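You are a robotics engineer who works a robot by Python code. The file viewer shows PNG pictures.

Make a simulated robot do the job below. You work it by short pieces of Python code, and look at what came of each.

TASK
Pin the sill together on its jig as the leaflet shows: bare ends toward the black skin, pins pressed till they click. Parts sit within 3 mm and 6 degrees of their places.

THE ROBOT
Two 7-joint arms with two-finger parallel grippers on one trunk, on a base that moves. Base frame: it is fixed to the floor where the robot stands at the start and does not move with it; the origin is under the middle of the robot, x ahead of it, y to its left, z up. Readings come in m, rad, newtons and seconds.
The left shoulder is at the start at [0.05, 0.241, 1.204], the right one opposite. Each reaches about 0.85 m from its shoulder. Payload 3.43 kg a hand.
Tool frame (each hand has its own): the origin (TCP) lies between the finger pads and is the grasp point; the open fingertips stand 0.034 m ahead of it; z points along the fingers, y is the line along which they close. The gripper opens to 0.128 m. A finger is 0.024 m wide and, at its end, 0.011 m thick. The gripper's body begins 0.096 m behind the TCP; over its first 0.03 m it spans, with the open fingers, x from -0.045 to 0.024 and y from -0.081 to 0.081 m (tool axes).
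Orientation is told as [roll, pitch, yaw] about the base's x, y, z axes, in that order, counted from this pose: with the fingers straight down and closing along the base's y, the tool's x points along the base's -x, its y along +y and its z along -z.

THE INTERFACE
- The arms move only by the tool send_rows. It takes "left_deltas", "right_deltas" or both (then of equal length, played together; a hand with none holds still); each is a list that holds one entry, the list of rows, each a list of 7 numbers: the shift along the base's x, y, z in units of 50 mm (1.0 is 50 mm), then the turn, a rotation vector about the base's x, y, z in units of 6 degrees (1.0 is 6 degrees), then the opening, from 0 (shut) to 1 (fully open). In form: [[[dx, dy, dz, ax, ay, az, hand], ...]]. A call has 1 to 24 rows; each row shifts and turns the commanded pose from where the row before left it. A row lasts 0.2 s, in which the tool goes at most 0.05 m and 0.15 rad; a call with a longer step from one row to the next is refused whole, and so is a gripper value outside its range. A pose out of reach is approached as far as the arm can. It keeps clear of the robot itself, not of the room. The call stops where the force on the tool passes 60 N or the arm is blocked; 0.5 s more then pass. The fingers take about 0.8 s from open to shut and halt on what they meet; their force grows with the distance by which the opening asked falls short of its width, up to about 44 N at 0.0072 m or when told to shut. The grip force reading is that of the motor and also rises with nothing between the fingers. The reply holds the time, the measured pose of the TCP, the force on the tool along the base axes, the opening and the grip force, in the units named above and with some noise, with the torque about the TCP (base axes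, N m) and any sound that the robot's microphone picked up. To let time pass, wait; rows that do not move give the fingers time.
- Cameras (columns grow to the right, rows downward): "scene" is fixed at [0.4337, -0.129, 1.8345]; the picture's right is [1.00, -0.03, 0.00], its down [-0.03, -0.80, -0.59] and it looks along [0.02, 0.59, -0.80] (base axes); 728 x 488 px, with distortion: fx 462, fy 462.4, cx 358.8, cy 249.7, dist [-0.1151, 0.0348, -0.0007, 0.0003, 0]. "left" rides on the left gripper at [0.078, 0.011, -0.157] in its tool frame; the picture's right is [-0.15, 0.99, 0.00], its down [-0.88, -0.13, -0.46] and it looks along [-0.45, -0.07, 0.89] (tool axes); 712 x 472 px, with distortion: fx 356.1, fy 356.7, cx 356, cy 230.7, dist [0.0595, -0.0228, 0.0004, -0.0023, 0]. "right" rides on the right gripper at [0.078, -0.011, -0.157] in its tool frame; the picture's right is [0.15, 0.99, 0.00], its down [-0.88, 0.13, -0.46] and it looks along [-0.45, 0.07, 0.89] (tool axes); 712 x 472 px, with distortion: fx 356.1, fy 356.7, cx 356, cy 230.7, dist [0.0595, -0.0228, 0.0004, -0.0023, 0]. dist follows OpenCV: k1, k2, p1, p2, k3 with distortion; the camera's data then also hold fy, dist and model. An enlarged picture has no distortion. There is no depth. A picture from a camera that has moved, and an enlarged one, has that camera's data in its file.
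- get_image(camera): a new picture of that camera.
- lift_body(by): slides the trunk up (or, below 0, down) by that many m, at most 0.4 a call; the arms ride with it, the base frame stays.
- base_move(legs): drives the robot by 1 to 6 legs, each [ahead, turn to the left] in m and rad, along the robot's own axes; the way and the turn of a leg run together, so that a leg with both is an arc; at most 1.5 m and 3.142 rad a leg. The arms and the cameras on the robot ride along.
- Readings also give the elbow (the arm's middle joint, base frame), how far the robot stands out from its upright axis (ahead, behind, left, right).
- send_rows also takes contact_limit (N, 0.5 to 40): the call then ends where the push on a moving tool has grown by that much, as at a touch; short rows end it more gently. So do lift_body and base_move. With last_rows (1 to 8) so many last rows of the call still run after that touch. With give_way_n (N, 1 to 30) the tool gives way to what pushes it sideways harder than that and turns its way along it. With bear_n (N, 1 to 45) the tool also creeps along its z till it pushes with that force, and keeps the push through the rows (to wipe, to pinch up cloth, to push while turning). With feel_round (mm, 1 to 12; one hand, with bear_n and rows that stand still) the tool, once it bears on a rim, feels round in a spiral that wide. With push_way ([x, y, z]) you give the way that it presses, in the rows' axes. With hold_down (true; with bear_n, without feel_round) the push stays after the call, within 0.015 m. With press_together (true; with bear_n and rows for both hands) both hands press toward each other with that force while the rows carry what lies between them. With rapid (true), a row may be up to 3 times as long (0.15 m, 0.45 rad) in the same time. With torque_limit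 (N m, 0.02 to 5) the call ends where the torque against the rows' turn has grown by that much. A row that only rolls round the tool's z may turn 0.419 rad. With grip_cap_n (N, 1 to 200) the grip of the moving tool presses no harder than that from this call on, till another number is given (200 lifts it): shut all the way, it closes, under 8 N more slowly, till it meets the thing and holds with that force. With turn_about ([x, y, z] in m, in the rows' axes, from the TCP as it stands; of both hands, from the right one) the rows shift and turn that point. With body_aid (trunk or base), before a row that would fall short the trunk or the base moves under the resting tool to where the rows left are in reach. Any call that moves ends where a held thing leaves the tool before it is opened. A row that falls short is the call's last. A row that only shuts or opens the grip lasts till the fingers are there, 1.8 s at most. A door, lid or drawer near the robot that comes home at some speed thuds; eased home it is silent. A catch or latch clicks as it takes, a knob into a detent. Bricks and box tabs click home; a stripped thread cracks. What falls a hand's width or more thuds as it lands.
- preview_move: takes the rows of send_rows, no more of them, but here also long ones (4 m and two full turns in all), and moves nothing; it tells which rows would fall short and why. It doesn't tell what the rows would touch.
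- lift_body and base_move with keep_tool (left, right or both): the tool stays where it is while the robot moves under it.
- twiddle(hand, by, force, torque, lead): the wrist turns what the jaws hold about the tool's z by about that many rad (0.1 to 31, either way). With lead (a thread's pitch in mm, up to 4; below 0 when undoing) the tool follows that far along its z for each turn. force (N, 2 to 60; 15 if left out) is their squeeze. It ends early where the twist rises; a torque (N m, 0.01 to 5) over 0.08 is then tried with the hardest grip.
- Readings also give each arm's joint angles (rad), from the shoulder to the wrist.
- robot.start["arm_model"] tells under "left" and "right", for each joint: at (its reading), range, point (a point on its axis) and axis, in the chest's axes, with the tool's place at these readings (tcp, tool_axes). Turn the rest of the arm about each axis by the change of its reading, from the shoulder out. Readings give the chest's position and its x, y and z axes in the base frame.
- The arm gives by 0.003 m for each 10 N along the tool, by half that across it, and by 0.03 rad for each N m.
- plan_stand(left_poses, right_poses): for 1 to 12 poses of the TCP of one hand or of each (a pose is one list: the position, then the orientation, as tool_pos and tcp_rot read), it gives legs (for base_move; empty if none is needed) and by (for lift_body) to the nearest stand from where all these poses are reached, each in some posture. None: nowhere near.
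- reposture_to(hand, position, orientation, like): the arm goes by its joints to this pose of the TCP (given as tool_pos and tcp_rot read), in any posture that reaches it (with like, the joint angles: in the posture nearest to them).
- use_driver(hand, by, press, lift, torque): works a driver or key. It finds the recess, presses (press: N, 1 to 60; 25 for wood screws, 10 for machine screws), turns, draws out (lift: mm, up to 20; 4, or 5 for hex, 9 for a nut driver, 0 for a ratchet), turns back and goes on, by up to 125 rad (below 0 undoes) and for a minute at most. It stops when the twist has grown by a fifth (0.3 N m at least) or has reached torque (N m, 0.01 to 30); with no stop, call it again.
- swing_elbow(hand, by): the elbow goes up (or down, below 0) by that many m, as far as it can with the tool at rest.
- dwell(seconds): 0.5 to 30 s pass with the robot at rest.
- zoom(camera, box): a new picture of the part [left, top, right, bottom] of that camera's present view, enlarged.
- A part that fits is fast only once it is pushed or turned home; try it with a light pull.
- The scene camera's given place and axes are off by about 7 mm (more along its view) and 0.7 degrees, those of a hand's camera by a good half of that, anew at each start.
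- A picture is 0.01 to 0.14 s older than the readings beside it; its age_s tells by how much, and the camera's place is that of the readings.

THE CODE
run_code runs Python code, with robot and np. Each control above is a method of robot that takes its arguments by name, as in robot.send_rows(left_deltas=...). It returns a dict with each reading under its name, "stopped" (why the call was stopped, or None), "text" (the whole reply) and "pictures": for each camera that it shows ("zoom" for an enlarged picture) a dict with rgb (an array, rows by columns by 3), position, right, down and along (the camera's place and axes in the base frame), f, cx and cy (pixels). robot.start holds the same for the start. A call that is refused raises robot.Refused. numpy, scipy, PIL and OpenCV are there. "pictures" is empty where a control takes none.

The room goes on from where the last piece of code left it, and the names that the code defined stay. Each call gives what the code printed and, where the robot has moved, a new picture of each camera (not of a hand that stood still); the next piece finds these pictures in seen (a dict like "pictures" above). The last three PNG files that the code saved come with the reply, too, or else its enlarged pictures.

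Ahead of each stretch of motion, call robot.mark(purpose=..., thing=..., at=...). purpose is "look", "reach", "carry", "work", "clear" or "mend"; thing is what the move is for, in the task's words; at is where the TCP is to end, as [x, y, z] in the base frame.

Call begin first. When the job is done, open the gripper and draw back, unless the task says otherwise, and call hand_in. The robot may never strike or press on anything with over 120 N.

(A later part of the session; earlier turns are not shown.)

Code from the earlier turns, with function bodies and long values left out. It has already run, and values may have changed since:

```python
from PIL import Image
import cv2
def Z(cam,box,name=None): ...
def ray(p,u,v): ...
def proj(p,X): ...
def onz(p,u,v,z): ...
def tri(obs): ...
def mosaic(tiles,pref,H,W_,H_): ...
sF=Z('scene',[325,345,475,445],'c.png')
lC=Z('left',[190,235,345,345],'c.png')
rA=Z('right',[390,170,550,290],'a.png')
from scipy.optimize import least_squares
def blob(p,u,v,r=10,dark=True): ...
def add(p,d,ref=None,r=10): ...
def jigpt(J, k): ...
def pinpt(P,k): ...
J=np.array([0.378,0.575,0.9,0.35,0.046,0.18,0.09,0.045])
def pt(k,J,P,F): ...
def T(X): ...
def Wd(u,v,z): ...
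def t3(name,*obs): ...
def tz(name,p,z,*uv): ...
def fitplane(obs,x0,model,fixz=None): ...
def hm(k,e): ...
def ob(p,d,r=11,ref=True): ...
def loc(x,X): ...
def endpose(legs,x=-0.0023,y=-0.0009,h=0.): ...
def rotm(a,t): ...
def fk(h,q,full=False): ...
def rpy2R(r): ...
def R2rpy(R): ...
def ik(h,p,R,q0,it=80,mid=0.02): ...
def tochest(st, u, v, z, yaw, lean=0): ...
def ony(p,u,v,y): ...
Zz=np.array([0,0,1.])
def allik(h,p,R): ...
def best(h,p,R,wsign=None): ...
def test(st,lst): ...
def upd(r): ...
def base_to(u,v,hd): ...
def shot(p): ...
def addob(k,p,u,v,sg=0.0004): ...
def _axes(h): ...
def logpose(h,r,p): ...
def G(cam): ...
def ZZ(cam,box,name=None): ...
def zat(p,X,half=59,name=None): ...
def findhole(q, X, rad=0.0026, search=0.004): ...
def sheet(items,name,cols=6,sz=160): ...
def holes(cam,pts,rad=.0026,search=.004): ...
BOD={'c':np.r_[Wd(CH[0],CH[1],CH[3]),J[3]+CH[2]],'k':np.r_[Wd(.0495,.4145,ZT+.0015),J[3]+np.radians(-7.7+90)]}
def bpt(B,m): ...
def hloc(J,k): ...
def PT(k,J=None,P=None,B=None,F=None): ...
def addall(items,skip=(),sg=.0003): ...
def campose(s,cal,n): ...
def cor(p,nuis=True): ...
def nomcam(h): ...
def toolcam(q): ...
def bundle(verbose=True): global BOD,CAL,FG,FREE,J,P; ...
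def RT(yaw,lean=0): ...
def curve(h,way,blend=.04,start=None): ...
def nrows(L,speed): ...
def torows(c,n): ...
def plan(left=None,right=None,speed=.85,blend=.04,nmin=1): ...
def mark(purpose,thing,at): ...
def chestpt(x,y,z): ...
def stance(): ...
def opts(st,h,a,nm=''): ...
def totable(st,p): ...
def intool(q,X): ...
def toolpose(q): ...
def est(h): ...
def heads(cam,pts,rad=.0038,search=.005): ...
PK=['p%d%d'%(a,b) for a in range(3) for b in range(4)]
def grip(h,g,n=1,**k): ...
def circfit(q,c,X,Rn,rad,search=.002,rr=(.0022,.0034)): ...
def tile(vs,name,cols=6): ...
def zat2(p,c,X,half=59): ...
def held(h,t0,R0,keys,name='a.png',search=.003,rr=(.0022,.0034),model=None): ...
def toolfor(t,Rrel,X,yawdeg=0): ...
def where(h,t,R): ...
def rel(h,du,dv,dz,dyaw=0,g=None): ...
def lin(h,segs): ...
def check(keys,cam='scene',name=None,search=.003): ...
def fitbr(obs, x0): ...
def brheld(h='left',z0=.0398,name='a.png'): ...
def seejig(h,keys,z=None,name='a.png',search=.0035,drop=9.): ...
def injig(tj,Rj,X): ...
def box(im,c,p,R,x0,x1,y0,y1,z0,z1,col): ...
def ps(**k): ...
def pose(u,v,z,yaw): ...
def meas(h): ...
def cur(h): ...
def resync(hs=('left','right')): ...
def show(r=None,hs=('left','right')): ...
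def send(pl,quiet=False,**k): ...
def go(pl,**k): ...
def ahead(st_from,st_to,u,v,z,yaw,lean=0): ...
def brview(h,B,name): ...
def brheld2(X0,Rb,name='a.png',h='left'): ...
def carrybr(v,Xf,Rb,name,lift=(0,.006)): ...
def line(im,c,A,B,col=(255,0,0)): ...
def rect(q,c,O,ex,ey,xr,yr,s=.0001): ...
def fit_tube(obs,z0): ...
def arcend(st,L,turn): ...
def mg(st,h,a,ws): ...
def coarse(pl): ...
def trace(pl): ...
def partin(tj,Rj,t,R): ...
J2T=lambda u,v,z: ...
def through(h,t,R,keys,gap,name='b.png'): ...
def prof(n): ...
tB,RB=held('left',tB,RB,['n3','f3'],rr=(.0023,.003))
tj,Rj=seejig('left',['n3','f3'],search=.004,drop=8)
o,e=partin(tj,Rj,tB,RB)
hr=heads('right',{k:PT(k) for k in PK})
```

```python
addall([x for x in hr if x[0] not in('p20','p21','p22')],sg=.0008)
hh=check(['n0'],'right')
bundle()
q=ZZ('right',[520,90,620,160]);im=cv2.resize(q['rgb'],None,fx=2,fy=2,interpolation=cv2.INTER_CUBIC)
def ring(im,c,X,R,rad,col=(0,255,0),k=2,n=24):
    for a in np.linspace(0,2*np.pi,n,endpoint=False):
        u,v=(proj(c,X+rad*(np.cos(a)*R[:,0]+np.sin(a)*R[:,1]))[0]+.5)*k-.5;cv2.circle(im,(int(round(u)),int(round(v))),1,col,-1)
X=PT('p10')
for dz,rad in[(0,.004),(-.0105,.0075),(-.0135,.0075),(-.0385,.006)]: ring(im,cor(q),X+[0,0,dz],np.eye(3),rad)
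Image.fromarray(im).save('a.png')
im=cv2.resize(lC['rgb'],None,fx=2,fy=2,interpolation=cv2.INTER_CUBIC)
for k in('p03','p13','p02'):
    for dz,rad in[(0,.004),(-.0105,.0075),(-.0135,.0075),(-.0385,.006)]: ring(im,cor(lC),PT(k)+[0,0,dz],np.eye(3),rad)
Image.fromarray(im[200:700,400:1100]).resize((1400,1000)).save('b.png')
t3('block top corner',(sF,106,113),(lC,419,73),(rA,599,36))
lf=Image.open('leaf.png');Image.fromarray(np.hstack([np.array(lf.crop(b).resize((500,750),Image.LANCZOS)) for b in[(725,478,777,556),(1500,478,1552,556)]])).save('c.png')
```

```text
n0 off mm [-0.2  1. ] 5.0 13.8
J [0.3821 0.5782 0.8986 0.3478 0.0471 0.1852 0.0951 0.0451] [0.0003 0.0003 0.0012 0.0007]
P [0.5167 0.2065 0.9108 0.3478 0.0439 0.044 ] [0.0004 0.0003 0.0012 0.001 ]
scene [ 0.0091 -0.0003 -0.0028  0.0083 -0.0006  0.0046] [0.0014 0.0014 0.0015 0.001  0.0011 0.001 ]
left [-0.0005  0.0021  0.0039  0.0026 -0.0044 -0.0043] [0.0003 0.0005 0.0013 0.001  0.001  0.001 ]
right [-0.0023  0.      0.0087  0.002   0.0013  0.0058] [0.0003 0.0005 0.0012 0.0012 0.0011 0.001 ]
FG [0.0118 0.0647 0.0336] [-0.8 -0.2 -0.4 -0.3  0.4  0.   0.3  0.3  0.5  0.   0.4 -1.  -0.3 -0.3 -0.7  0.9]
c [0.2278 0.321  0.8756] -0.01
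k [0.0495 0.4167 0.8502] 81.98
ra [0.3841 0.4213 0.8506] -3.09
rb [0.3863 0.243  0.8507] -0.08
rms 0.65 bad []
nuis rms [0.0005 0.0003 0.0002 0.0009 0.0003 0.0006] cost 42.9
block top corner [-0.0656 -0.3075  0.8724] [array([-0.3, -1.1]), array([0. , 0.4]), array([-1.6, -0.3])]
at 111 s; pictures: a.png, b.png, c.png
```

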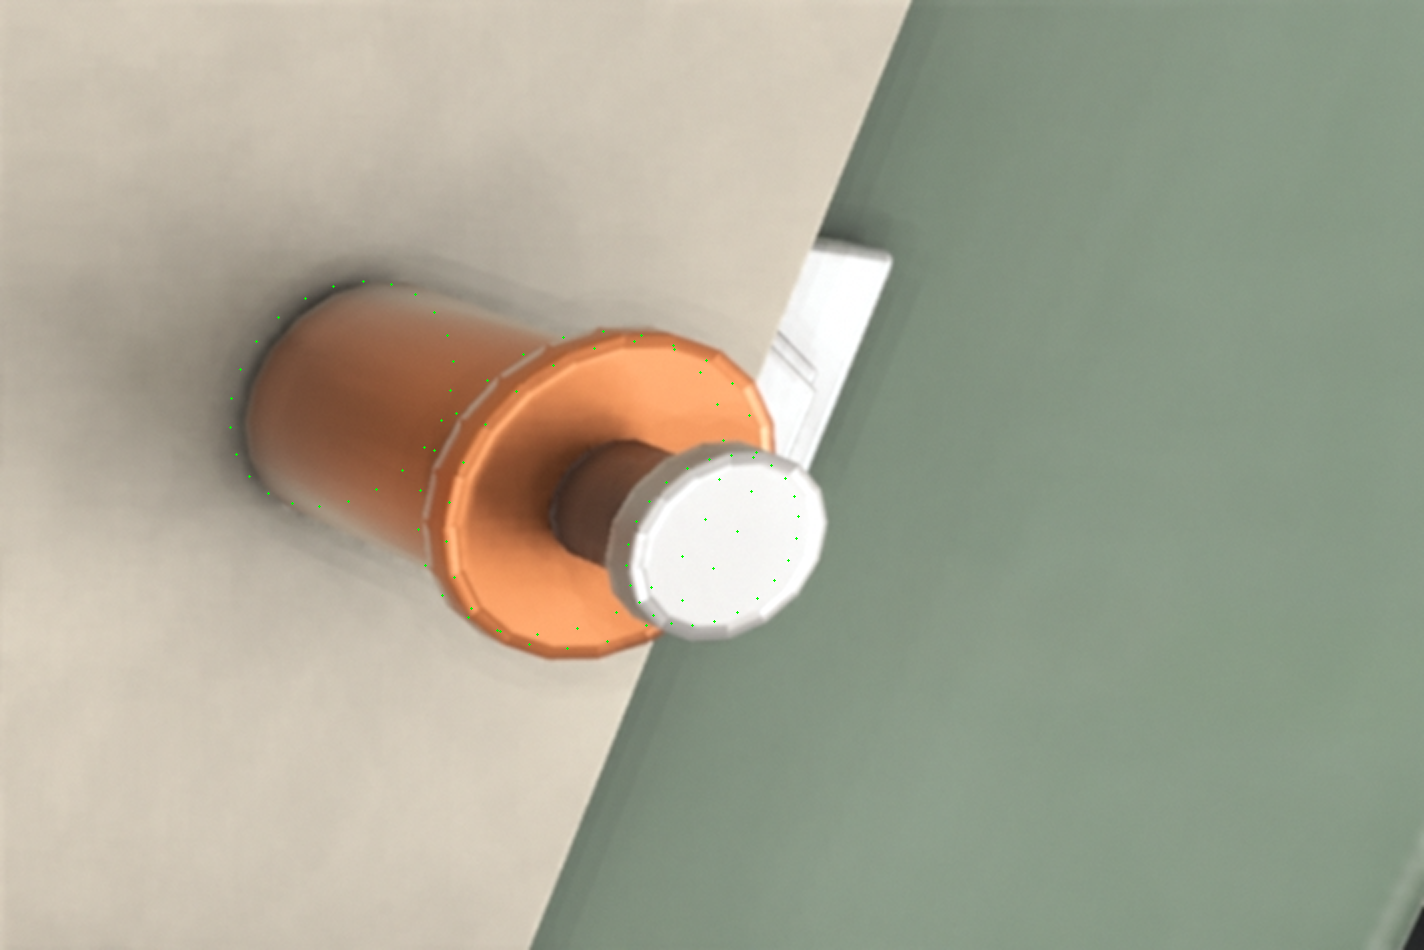

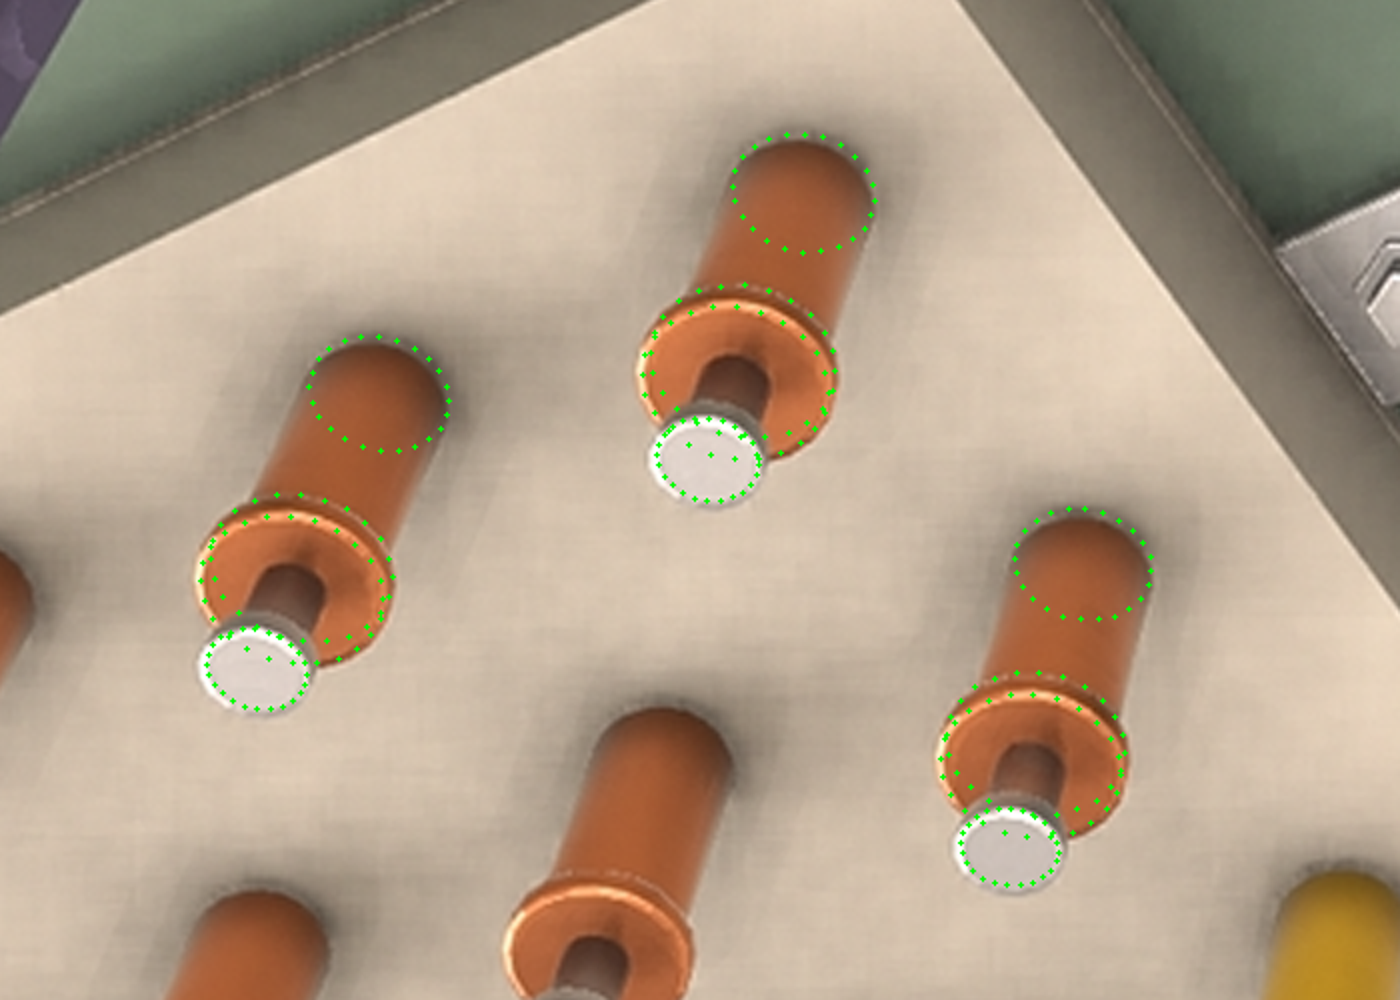

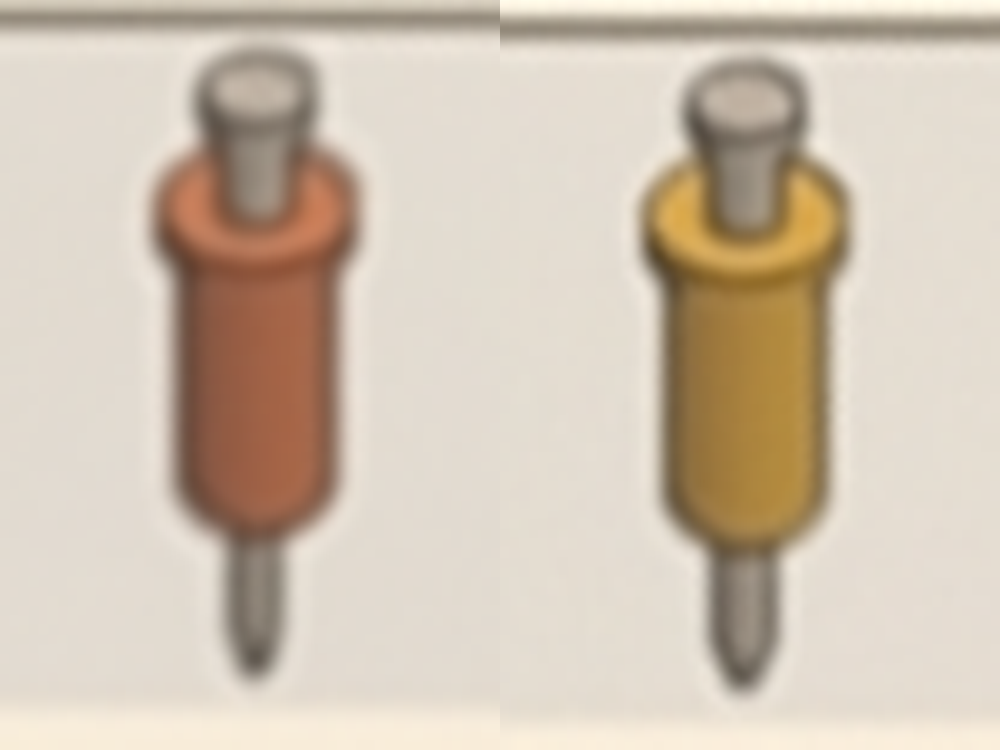

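```python
import inspect
JZ=.8997
_old=least_squares
def bundle_z():
    # the rails' height is known from touching them
    global least_squares
    def ls(f,x0,**k):
        return _old(lambda x:np.r_[f(x),(x[2]-JZ)/.0002],x0,**k)
    least_squares=ls
    try: bundle()
    finally: least_squares=_old
bundle_z();ZF=J[2]+.0015;ZS=ZF+.0015
mark('clear','the second red skin',cur('left')[0]+[0,0,.05])
grip('left',.62,2,quiet=True)
through('left',tB,RB,['n3','f3'],.0015,'c.png')
kb=BOD['k'];Rk=RT(np.degrees(kb[3]-J[3])-90);gk=np.r_[kb[:2],kb[2]+.046]
RP=RT(180);HZ=.004   # head top this far ahead of the TCP
gp=PT('p03')+[0,0,HZ];p,R=cur('left')
mark('reach','the first copper pin',gp)
r=go(plan(left=[(np.r_[p[:2],1.0],None,None),(gk+[0,0,.085],Rk,.66),(gk+[0,0,.06],None,None)],right=[(gp+[0,0,.04],RP,.24),(gp,None,None)],blend=.02,speed=.9))
logpose('left',r,G('left'));logpose('right',r,G('right'))
q=ZZ('right',[300,140,418,250],'a.png')
```

```text
J [0.382  0.5782 0.8997 0.3479 0.0471 0.1852 0.0951 0.0451] [0.0003 0.0003 0.0002 0.0007]
P [0.5167 0.2065 0.9119 0.3479 0.0439 0.044 ] [0.0004 0.0003 0.0003 0.001 ]
scene [ 0.009  -0.001  -0.0037  0.0083 -0.0006  0.0046] [0.0014 0.0012 0.001  0.001  0.0011 0.001 ]
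left [-0.0005  0.0025  0.0029  0.0026 -0.0044 -0.0043] [0.0003 0.0004 0.0005 0.001  0.001  0.001 ]
right [-0.0023  0.0003  0.0077  0.0019  0.0013  0.0058] [0.0003 0.0004 0.0005 0.0012 0.0011 0.001 ]
FG [0.0118 0.0648 0.033 ] [-0.8 -0.3 -0.4 -0.4  0.4  0.   0.3  0.2  0.5 -0.   0.4 -1.1 -0.3 -0.3 -0.7  0.8]
c [0.2278 0.321  0.8767] -0.01
k [0.0495 0.4167 0.8513] 81.98
ra [0.3841 0.4213 0.8517] -3.09
rb [0.3863 0.243  0.8518] -0.07
rms 0.66 bad []
nuis rms [0.0005 0.0003 0.0002 0.0009 0.0003 0.0006] cost 43.3
left T [0.0498 0.4161 0.9566] rpy [ 0.06 -0.17 -7.79] F [0.1, 0.4, -0.4] M [-0.03, -0.02, 0.0] open 0.0836 0.1 q [ 1.28  1.12 -1.27  1.92  1.46 -1.64  0.74]
right T [-0.0444 -0.3301  0.9159] rpy [  0.23  -0.17 179.98] F [-0.3, 0.1, -0.2] M [-0.01, -0.04, -0.02] open 0.0315 0.1 q [ 1.7   1.38 -1.9   1.81 -1.6   1.37  0.34]
t: 115.3
at 115 s; pictures: scene, right, left, c.png, a.png
```

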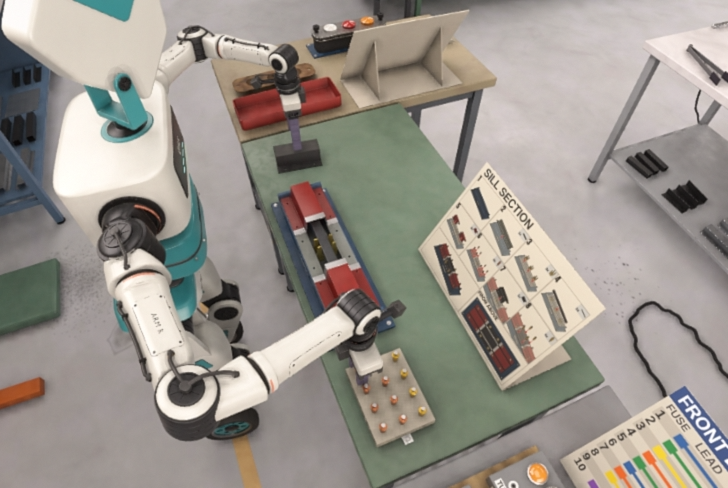

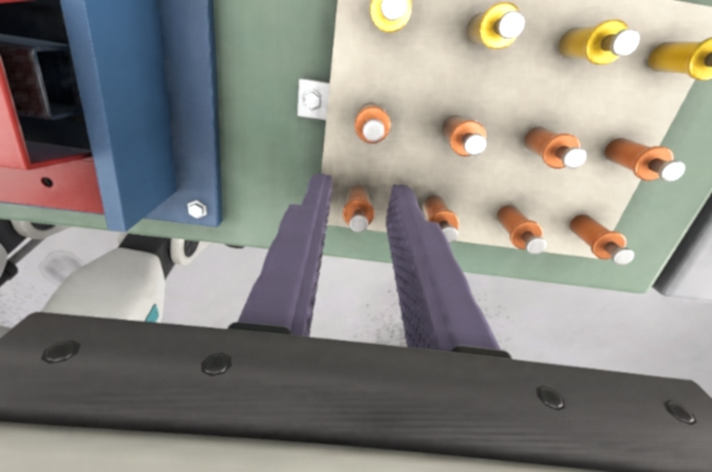

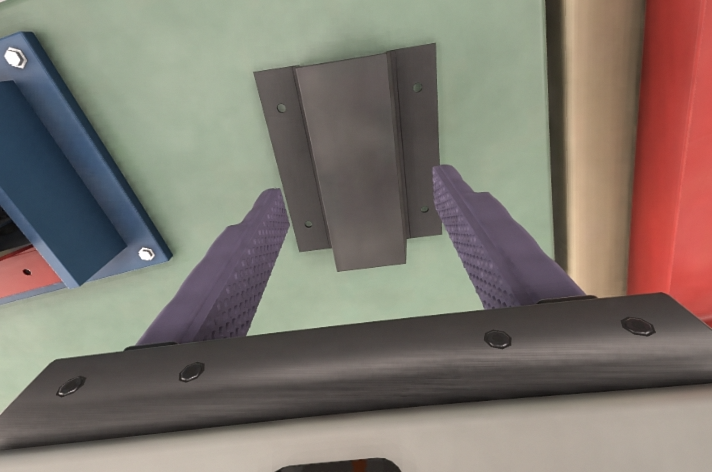

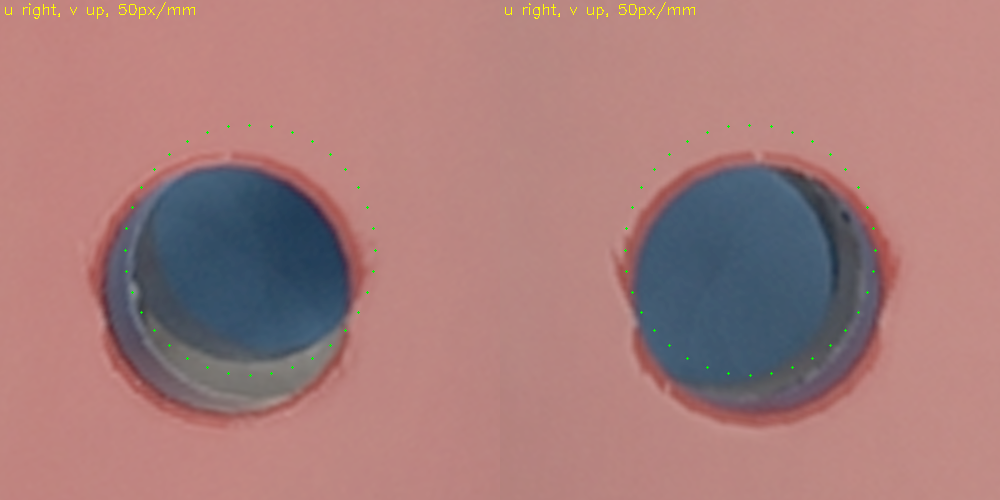

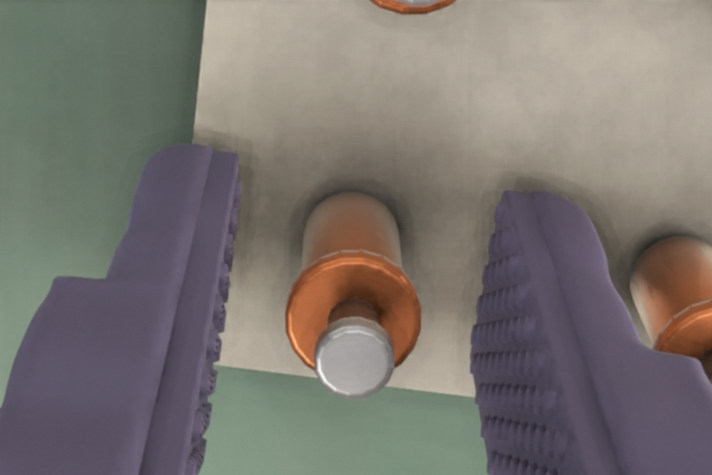

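```python
from scipy.optimize import minimize
PG=dict(head=(.0005,.0045),collar=(.0112,.0079),foot=(.0375,.0059));STEM=.0175
def arcfit(q,c,X,Rn,r,a0,a1,search=.002,fitr=False):
    n=320;hw=.0128;s=2*hw/n;c0=(n-1)/2
    im=rect(q,c,X,Rn[:,0],Rn[:,1],(-c0*s,(c0+.5)*s),(-c0*s,(c0+.5)*s),s).astype(np.float32)
    g=cv2.GaussianBlur(im,(0,0),1.6);Gx=cv2.Sobel(g,cv2.CV_32F,1,0);Gy=cv2.Sobel(g,cv2.CV_32F,0,1)
    th=np.radians(np.linspace(a0,a1,60));ct,st=np.cos(th),np.sin(th)
    def score(cx,cy,r):
        mx=(cx[:,None]+r*ct).astype(np.float32);my=(cy[:,None]+r*st).astype(np.float32)
        a=cv2.remap(Gx,mx,my,cv2.INTER_LINEAR)*ct[None,:,None]+cv2.remap(Gy,mx,my,cv2.INTER_LINEAR)*st[None,:,None]
        return np.sqrt(np.linalg.norm(a,axis=2)).mean(1)
    k=search/s;a,b=np.meshgrid(np.arange(-k,k+.1,.7),np.arange(-k,k+.1,.7));a=a.ravel()+c0;b=b.ravel()+c0;best=(-1,)
    for rr in(r+np.arange(-.0005,.00051,.0001) if fitr else r+np.array([-.00008,0,.00008])):
        sc=score(a,b,rr/s);i=sc.argmax()
        if sc[i]>best[0]: best=(sc[i],a[i],b[i],rr)
    return X+(best[1]-c0)*s*Rn[:,0]+(best[2]-c0)*s*Rn[:,1],best[3],best[0]
def pinfit(hz,name='a.png',fitr=False,x0=(0,0),search=.0025,verbose=True):
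    q=ZZ('right',[300,150,418,255]);c=toolcam(q);I=np.eye(3);out={}
    for k,(a0,a1) in dict(head=(70,290),collar=(40,320),foot=(-85,85)).items():
        d,r=PG[k];out[k]=arcfit(q,c,np.array([x0[0],x0[1],hz+d]),I,r,a0,a1,search,fitr)
    im=cv2.resize(q['rgb'],None,fx=2,fy=2,interpolation=cv2.INTER_CUBIC)
    for k in out: ring(im,c,out[k][0],I,out[k][1])
    top=(out['head'][0]+out['collar'][0])/2;ax=out['foot'][0]-top;ax/=np.linalg.norm(ax);tip=out['foot'][0]+ax*STEM
    cv2.drawMarker(im,tuple(np.int32(proj(c,tip)[0]*2)),(255,0,0),0,15,1)
    if name: Image.fromarray(im[:,300:1150]).save(name)
    if verbose: print({k:((v[0]*1000).round(2).tolist(),round(v[1]*1000,2),round(float(v[2]),1)) for k,v in out.items()},'tilt deg',np.degrees(ax[:2]).round(1),'tip',(tip*1000).round(2))
    return tip,ax,out
hz=intool(q,PT('p03'))[2];print(hz)
pinfit(hz,fitr=True);
```

```text
0.003364780211084356
{'head': ([-0.65, -1.04, 3.86], np.float64(4.0), 12.8), 'collar': ([-0.37, -0.99, 14.56], np.float64(8.0), 10.1), 'foot': ([-0.2, -0.99, 40.86], np.float64(6.3), 8.3)} tilt deg [0.6 0.1] tip [-0.03 -0.97 58.36]
at 115 s; pictures: a.png
```

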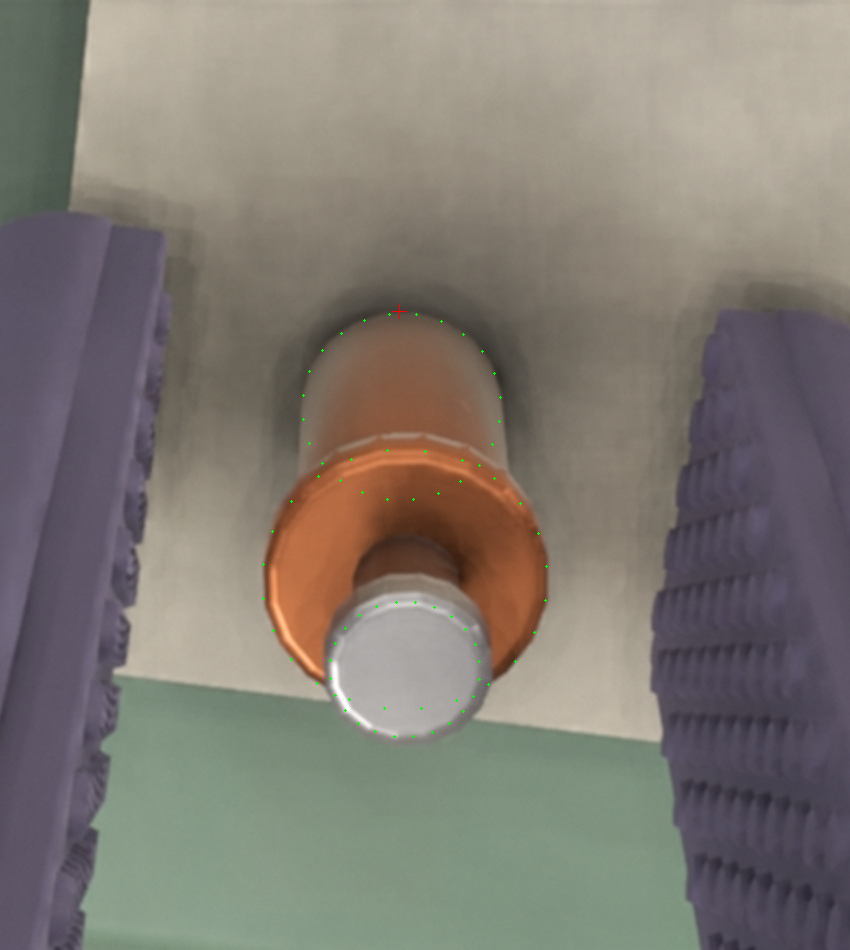

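```python
PG=dict(head=(.001,.0044),collar=(.0115,.008),foot=(.0375,.0061))
tip,ax,out=pinfit(hz,name=None)
def closepin(off,g=.03):
    d=cur('right')[1]@np.array([off[0],off[1],0])/.05
    return send({'right_deltas':[[[float(d[0]),float(d[1]),0,0,0,0,.17],[0,0,0,0,0,0,g]]]})
r=closepin([0,-.0009])
tip,ax,out=pinfit(hz)
```

```text
{'head': ([-0.65, -0.65, 4.36], np.float64(4.4), 11.5), 'collar': ([-0.43, -0.93, 14.86], np.float64(8.08), 10.1), 'foot': ([-0.04, -0.99, 40.86], np.float64(6.18), 8.2)} tilt deg [ 0.9 -0.4] tip [ 0.25 -1.1  58.36]
right T [-0.0455 -0.3302  0.917 ] rpy [ -0.29   0.11 179.98] F [-0.6, 0.5, 0.3] M [0.0, -0.02, 0.03] open 0.0144 44.2 q [ 1.7   1.38 -1.9   1.82 -1.59  1.36  0.34]
t: 116.4
{'head': ([0.36, 0.13, 4.36], np.float64(4.32), 10.9), 'collar': ([-0.37, 0.75, 14.86], np.float64(7.92), 7.0), 'foot': ([0.97, -0.09, 40.86], np.float64(6.18), 9.4)} tilt deg [ 1.8 -1. ] tip [ 1.52 -0.39 58.35]
at 116 s; pictures: scene, right, a.png
```

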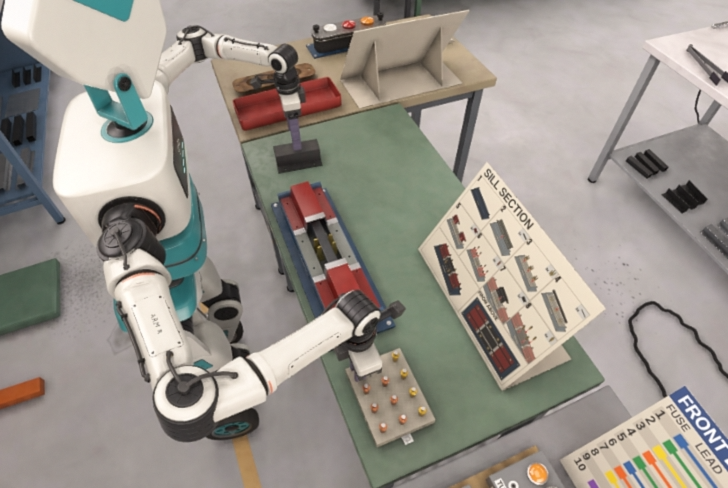

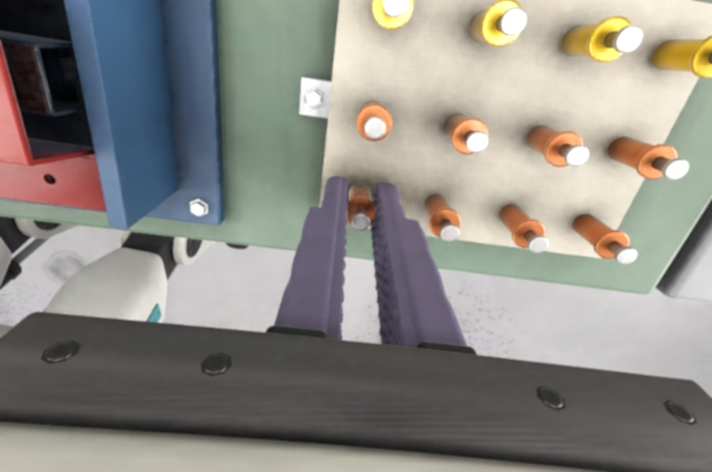

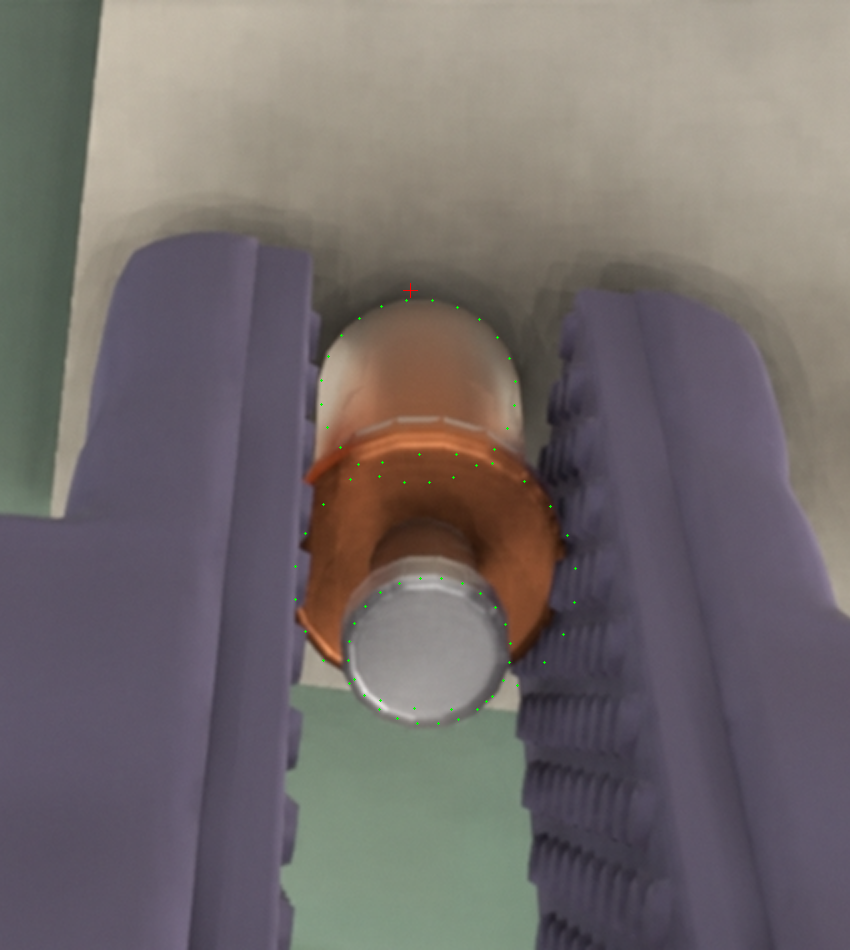

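```python
PG=dict(head=(.001,.0044),collar=(.0115,.008),foot=(.0385,.0061))
def pinfit(hz,name='a.png',x0=(0,0),search=.0025,verbose=True,hole=None):
    q=ZZ('right',[300,140,418,245]);c=toolcam(q);I=np.eye(3);out={}
    for k,(a0,a1) in dict(head=(80,280),foot=(-80,80)).items():
        d,r=PG[k];out[k]=arcfit(q,c,np.array([x0[0],x0[1],hz+d]),I,r,a0,a1,search)
    im=cv2.resize(q['rgb'],None,fx=2,fy=2,interpolation=cv2.INTER_CUBIC)
    for k in out: ring(im,c,out[k][0],I,out[k][1])
    ax=out['foot'][0]-out['head'][0];ax/=np.linalg.norm(ax);tip=out['foot'][0]+ax*STEM
    cv2.drawMarker(im,tuple(np.int32(proj(c,tip)[0]*2)),(255,0,0),0,15,1)
    H=None
    if hole is not None:
        H=arcfit(q,c,hole[0],I,hole[1],-125,125,.004);ring(im,c,H[0],I,H[1],(255,255,0))
    if name: Image.fromarray(im[:,400:1100]).save(name)
    if verbose: print({k:((v[0]*1000).round(2).tolist(),round(float(v[2]),1)) for k,v in out.items()},'tilt',np.degrees(ax[:2]).round(1),'tip',(tip*1000).round(2),'' if H is None else f'hole {(H[0]*1000).round(2)} {H[2]:.1f}')
    return tip,ax,H
def HP(k,z=None): return Wd(*hloc(J,k)[:2],ZS if z is None else z)
def carrypin(k,tip,name,zc=1.012):
    p,R=cur('right');tg=HP(k)+[0,0,.008]-RP@tip
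    mark('carry',name,tg-[0,0,.025])
    return go(plan(right=[(np.r_[p[:2],zc],None,None),(np.r_[tg[:2],zc],RP,None),(tg,None,None)],blend=.028,speed=.9))
def lookhole(k,hz,rad=.0025,name='a.png'):
    p=G('right');pc,Rc=toolpose(p);pm,Rm=meas('right');X=(Rc.T@(HP(k)-pc)+Rm.T@(HP(k)-pm))/2
    tip,ax,H=pinfit(hz,name,hole=(X,rad));d=Rm@(H[0]-tip);dt=rotm(Zz,-J[3])@d
    print('expected',(X*1000).round(1),'tip to hole (u,v,z) mm',(dt*1000).round(2));return dt,ax,H
hz=(intool(G('right'),PT('p03'))[2]+meas('right')[0][2]-PT('p03')[2])/2;print(hz)
tip,ax,_=pinfit(hz,None)
carrypin('n0',tip,'the first copper pin')
dt,ax,H=lookhole('n0',hz)
ZZ('scene',[305,255,405,322],'c.png');
```

```text
0.0040904381374528564
{'head': ([0.02, 0.19, 5.09], 11.0), 'foot': ([0.41, 0.02, 42.59], 8.9)} tilt [ 0.6 -0.3] tip [ 0.59 -0.06 60.09] 
right T [-0.0463 -0.1858  0.9712] rpy [ -0.29   0.11 179.98] F [0.6, 0.0, 0.2] M [-0.01, 0.01, 0.01] open 0.0144 43.9 q [ 1.76  1.17 -1.79  2.1  -1.53  1.49  0.82]
t: 118.5
{'head': ([-0.15, -0.04, 5.09], 14.7), 'foot': ([0.47, 0.08, 42.59], 6.1)} tilt [0.9 0.2] tip [ 0.76  0.13 60.09] hole [ 0.55  0.27 67.9 ] 10.9
expected [ 0.  -0.4 67.9] tip to hole (u,v,z) mm [-0.19 -0.11 -7.81]
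at 118 s; pictures: scene, right, a.png, c.png
```

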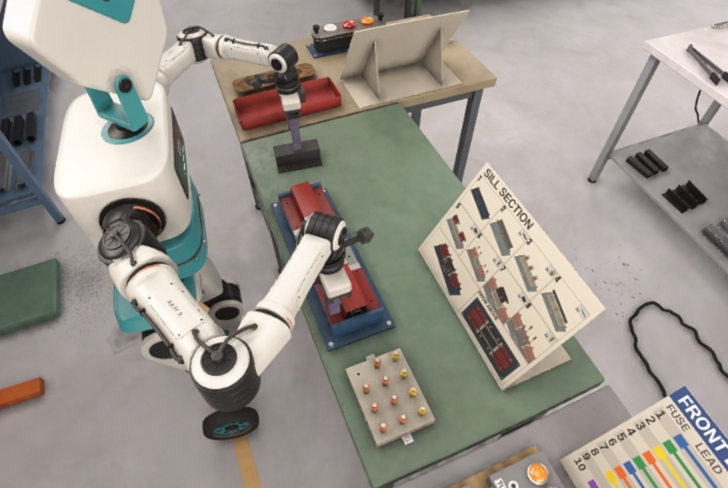

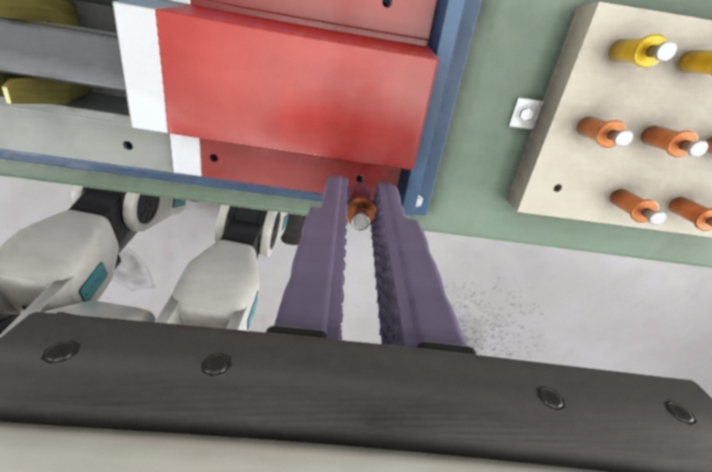

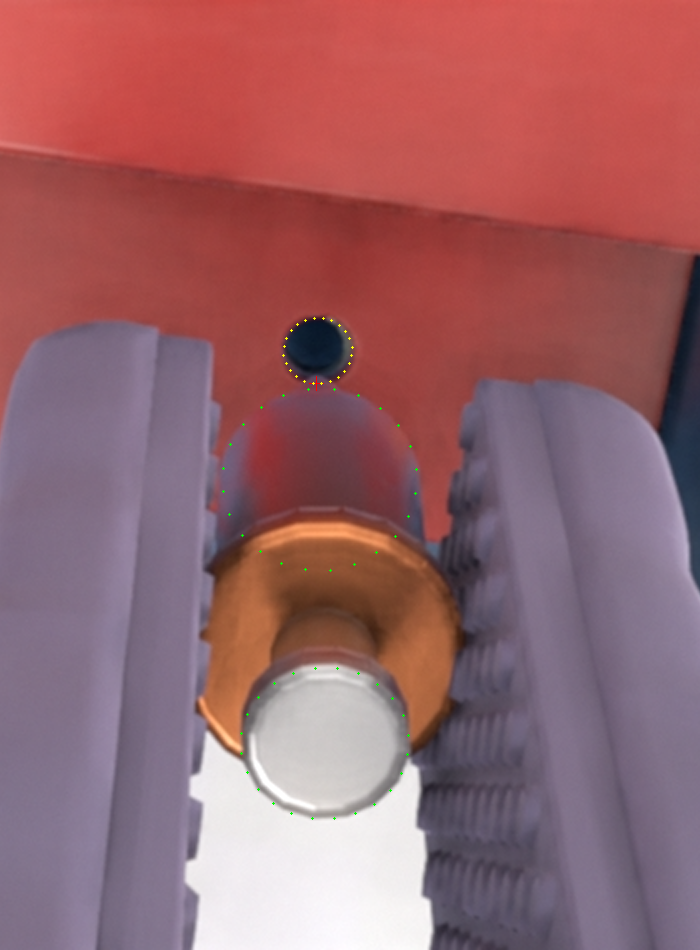

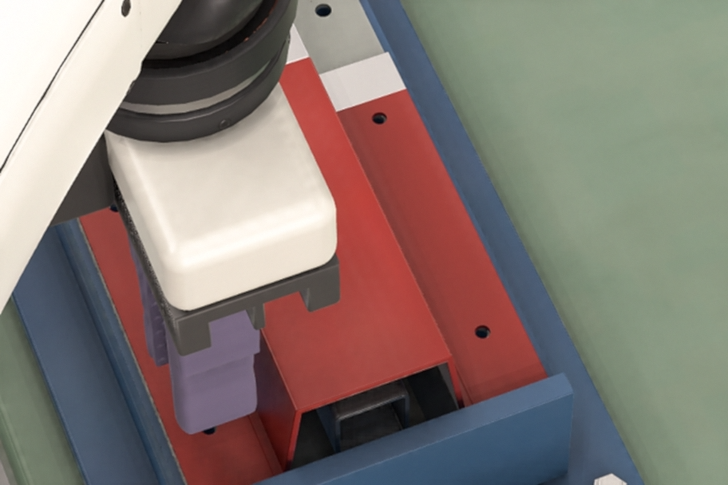

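```python
mark('work','the first copper pin',cur('right')[0]-[0,0,.0255])
z0=meas('right')[0][2]
r=send(lin('right',[(dt[0]-.0002,dt[1],-.004,0,1,None),(0,0,-.016,0,5,None),(0,0,-.008,0,4,None)]),contact_limit=8)
print(r['text']);print('sunk',z0-meas('right')[0][2])
tip,ax,_=pinfit(hz)
```

```text
STOPPED: stopped in row 9 (right hand): the force on the tool changed by as much as was asked; the commanded pose now lies on the row's line, as far along as the tool got
right T [-0.048  -0.1853  0.9518] rpy [ -0.29   0.11 179.98] F [-0.4, 0.1, -0.3] M [0.0, -0.05, 0.0] open 0.0144 43.7 q [ 1.71  1.17 -1.8   2.09 -1.57  1.45  0.82]
t: 120.8
t: 120.8
left_tool_pos: [0.2866, 0.9865, 0.9567]
left_tcp_rot: [0.001, -0.005, 0.21]
left_ft_force: [-0.2, -0.1, 0.5]
left_wrist_torque: [-0.01, -0.01, 0.01]
left_opening: 0.0836
left_grasp_force: 0.1
left_joint angles: [1.295, 1.119, -1.279, 1.923, 1.47, -1.649, 0.738]
left_elbow: [0.0172, 1.1222, 1.1696]
right_tool_pos: [0.4, 0.3877, 0.9518]
right_tcp_rot: [-0.005, 0.002, -2.794]
right_ft_force: [-0.4, 0.1, -0.3]
right_wrist_torque: [0.0, -0.05, 0.0]
right_opening: 0.0144
right_grasp_force: 43.7
right_joint angles: [1.714, 1.169, -1.801, 2.094, -1.571, 1.452, 0.824]
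right_elbow: [0.2685, 0.1224, 1.2203]
right joints allow a turn about the tool's z of: [2.094, -3.84]
trunk travel left (down, up): [-0.378, 0.023]
robot x, y, heading: [-0.0481, 0.5742, 0.254]
stands out: [0.485, 0.28, 0.579, 0.584]
chest position: [-0.0462, 0.574, 1.2069]
chest axes: [[0.968, 0.2509, 0.0], [-0.2509, 0.968, 0.0], [0.0, 0.0, 1.0]]
stopped in row 9 (right hand): the force on the tool changed by as much as was asked; the commanded pose now lies on the row's line, as far along as the tool got
sunk 0.019399999999999973
{'head': ([0.36, -0.26, 5.09], 12.1), 'foot': ([0.36, 0.13, 42.59], 10.4)} tilt [0.  0.6] tip [ 0.36  0.31 60.09]
at 121 s; pictures: scene, right, a.png
```

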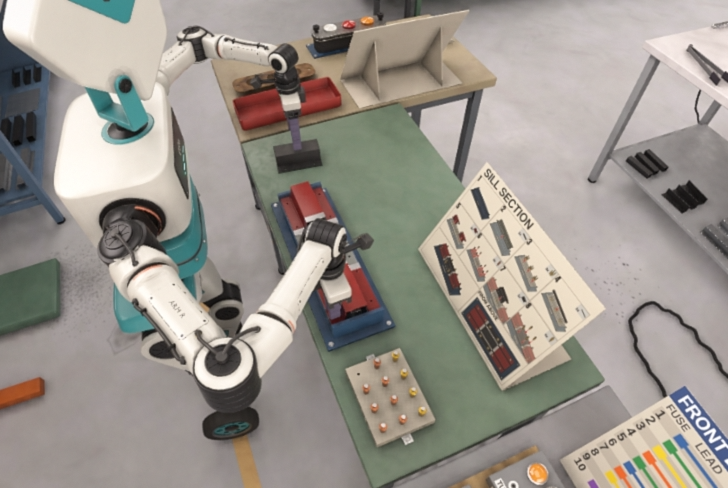

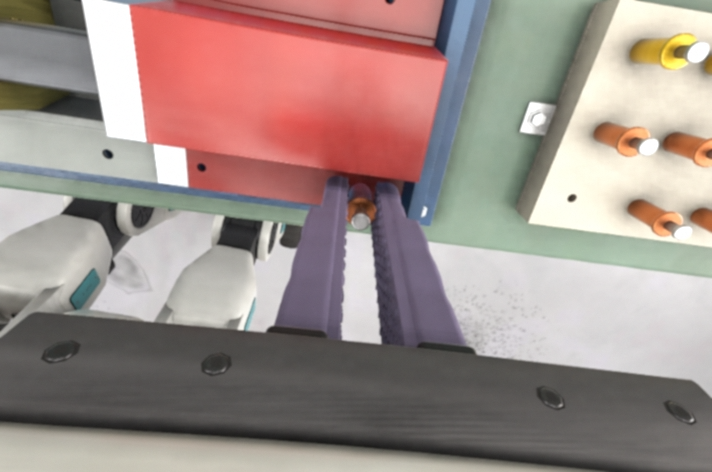

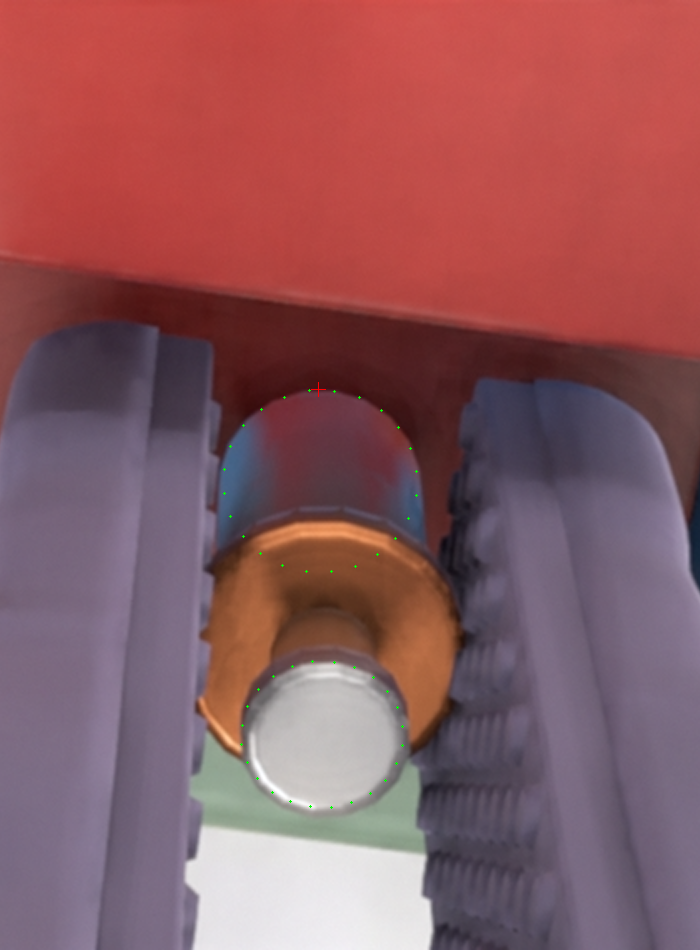

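```python
r=send(lin('right',[(0,0,-.016,0,8,None)]),contact_limit=35)
print([ (k,v) for k,v in r.items() if 'sound' in k or 'mic' in k]);print('foot above skin',meas('right')[0][2]-hz-.0385-ZS)
tip,ax,_=pinfit(hz)
```

```text
right T [-0.0469 -0.1848  0.9455] rpy [ -0.06   0.4  179.98] F [-2.9, -4.3, 21.6] M [-0.13, 0.02, -0.03] open 0.0144 44.1 q [ 1.7   1.17 -1.8   2.09 -1.59  1.44  0.83]
t: 122.5 | heard: snap
[]
foot above skin 0.00023611754657071327
{'head': ([0.47, -0.32, 5.09], 12.0), 'foot': ([-0.04, 0.19, 42.59], 8.1)} tilt [-0.8  0.8] tip [-0.27  0.42 60.09]
at 123 s; pictures: scene, right, a.png
```

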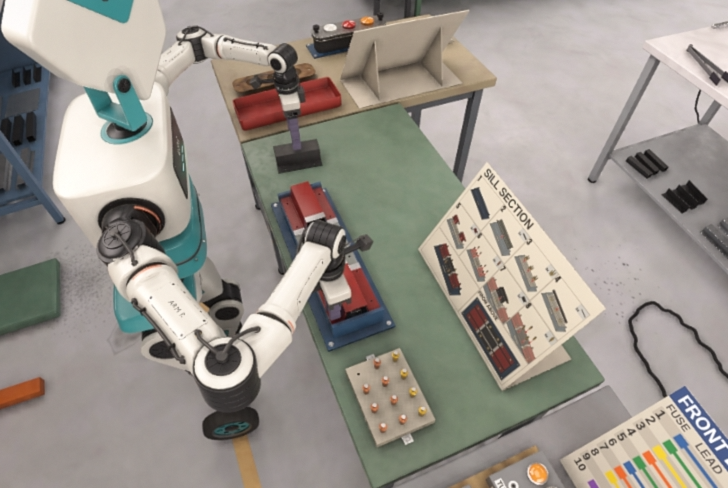

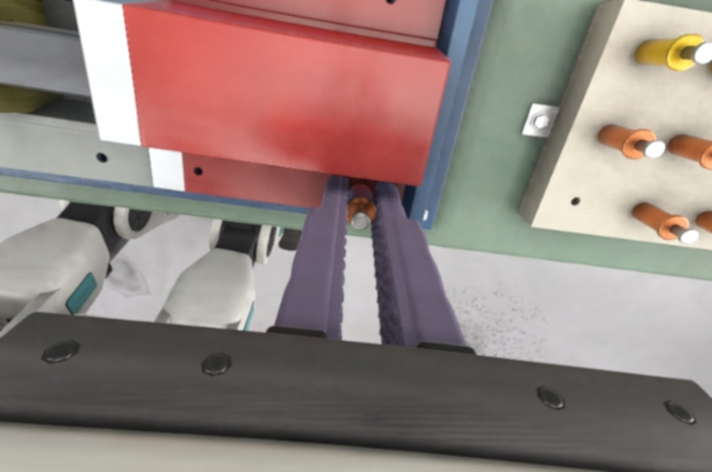

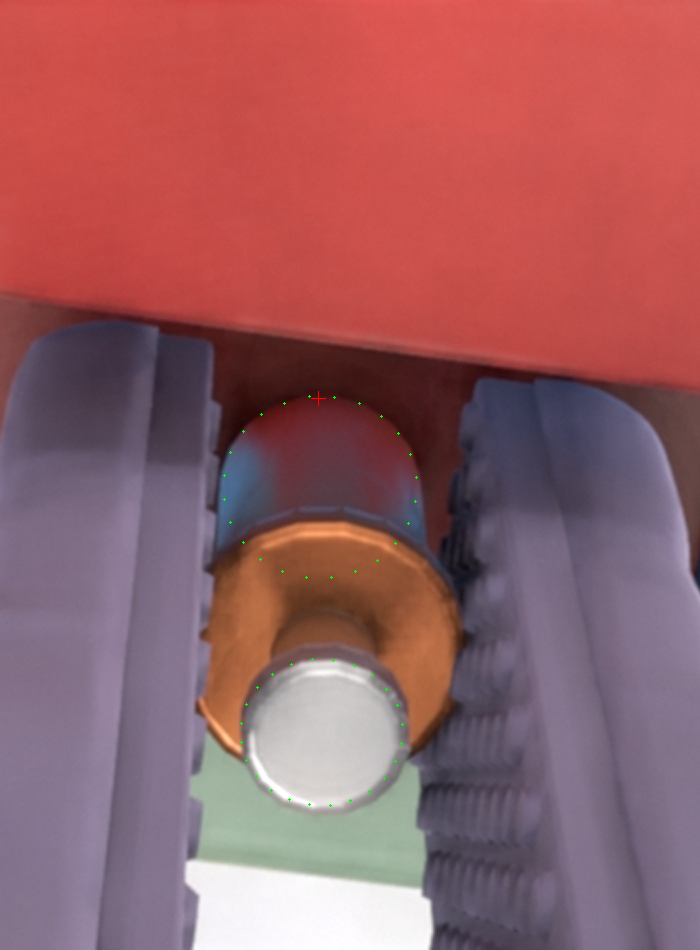

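```python
r=send(lin('right',[(0,0,.0118,0,3,None),(0,0,0,0,2,None)]))
print('foot above skin',meas('right')[0][2]-hz-.0385-ZS)
```

```text
right T [-0.0471 -0.185   0.9455] rpy [ -0.29   0.29 179.87] F [1.6, 0.5, -2.8] M [0.03, -0.11, -0.02] open 0.0144 43.8 q [ 1.7   1.17 -1.8   2.1  -1.58  1.44  0.83]
t: 123.6
foot above skin 0.00023611754657071327
at 124 s; pictures: scene
```

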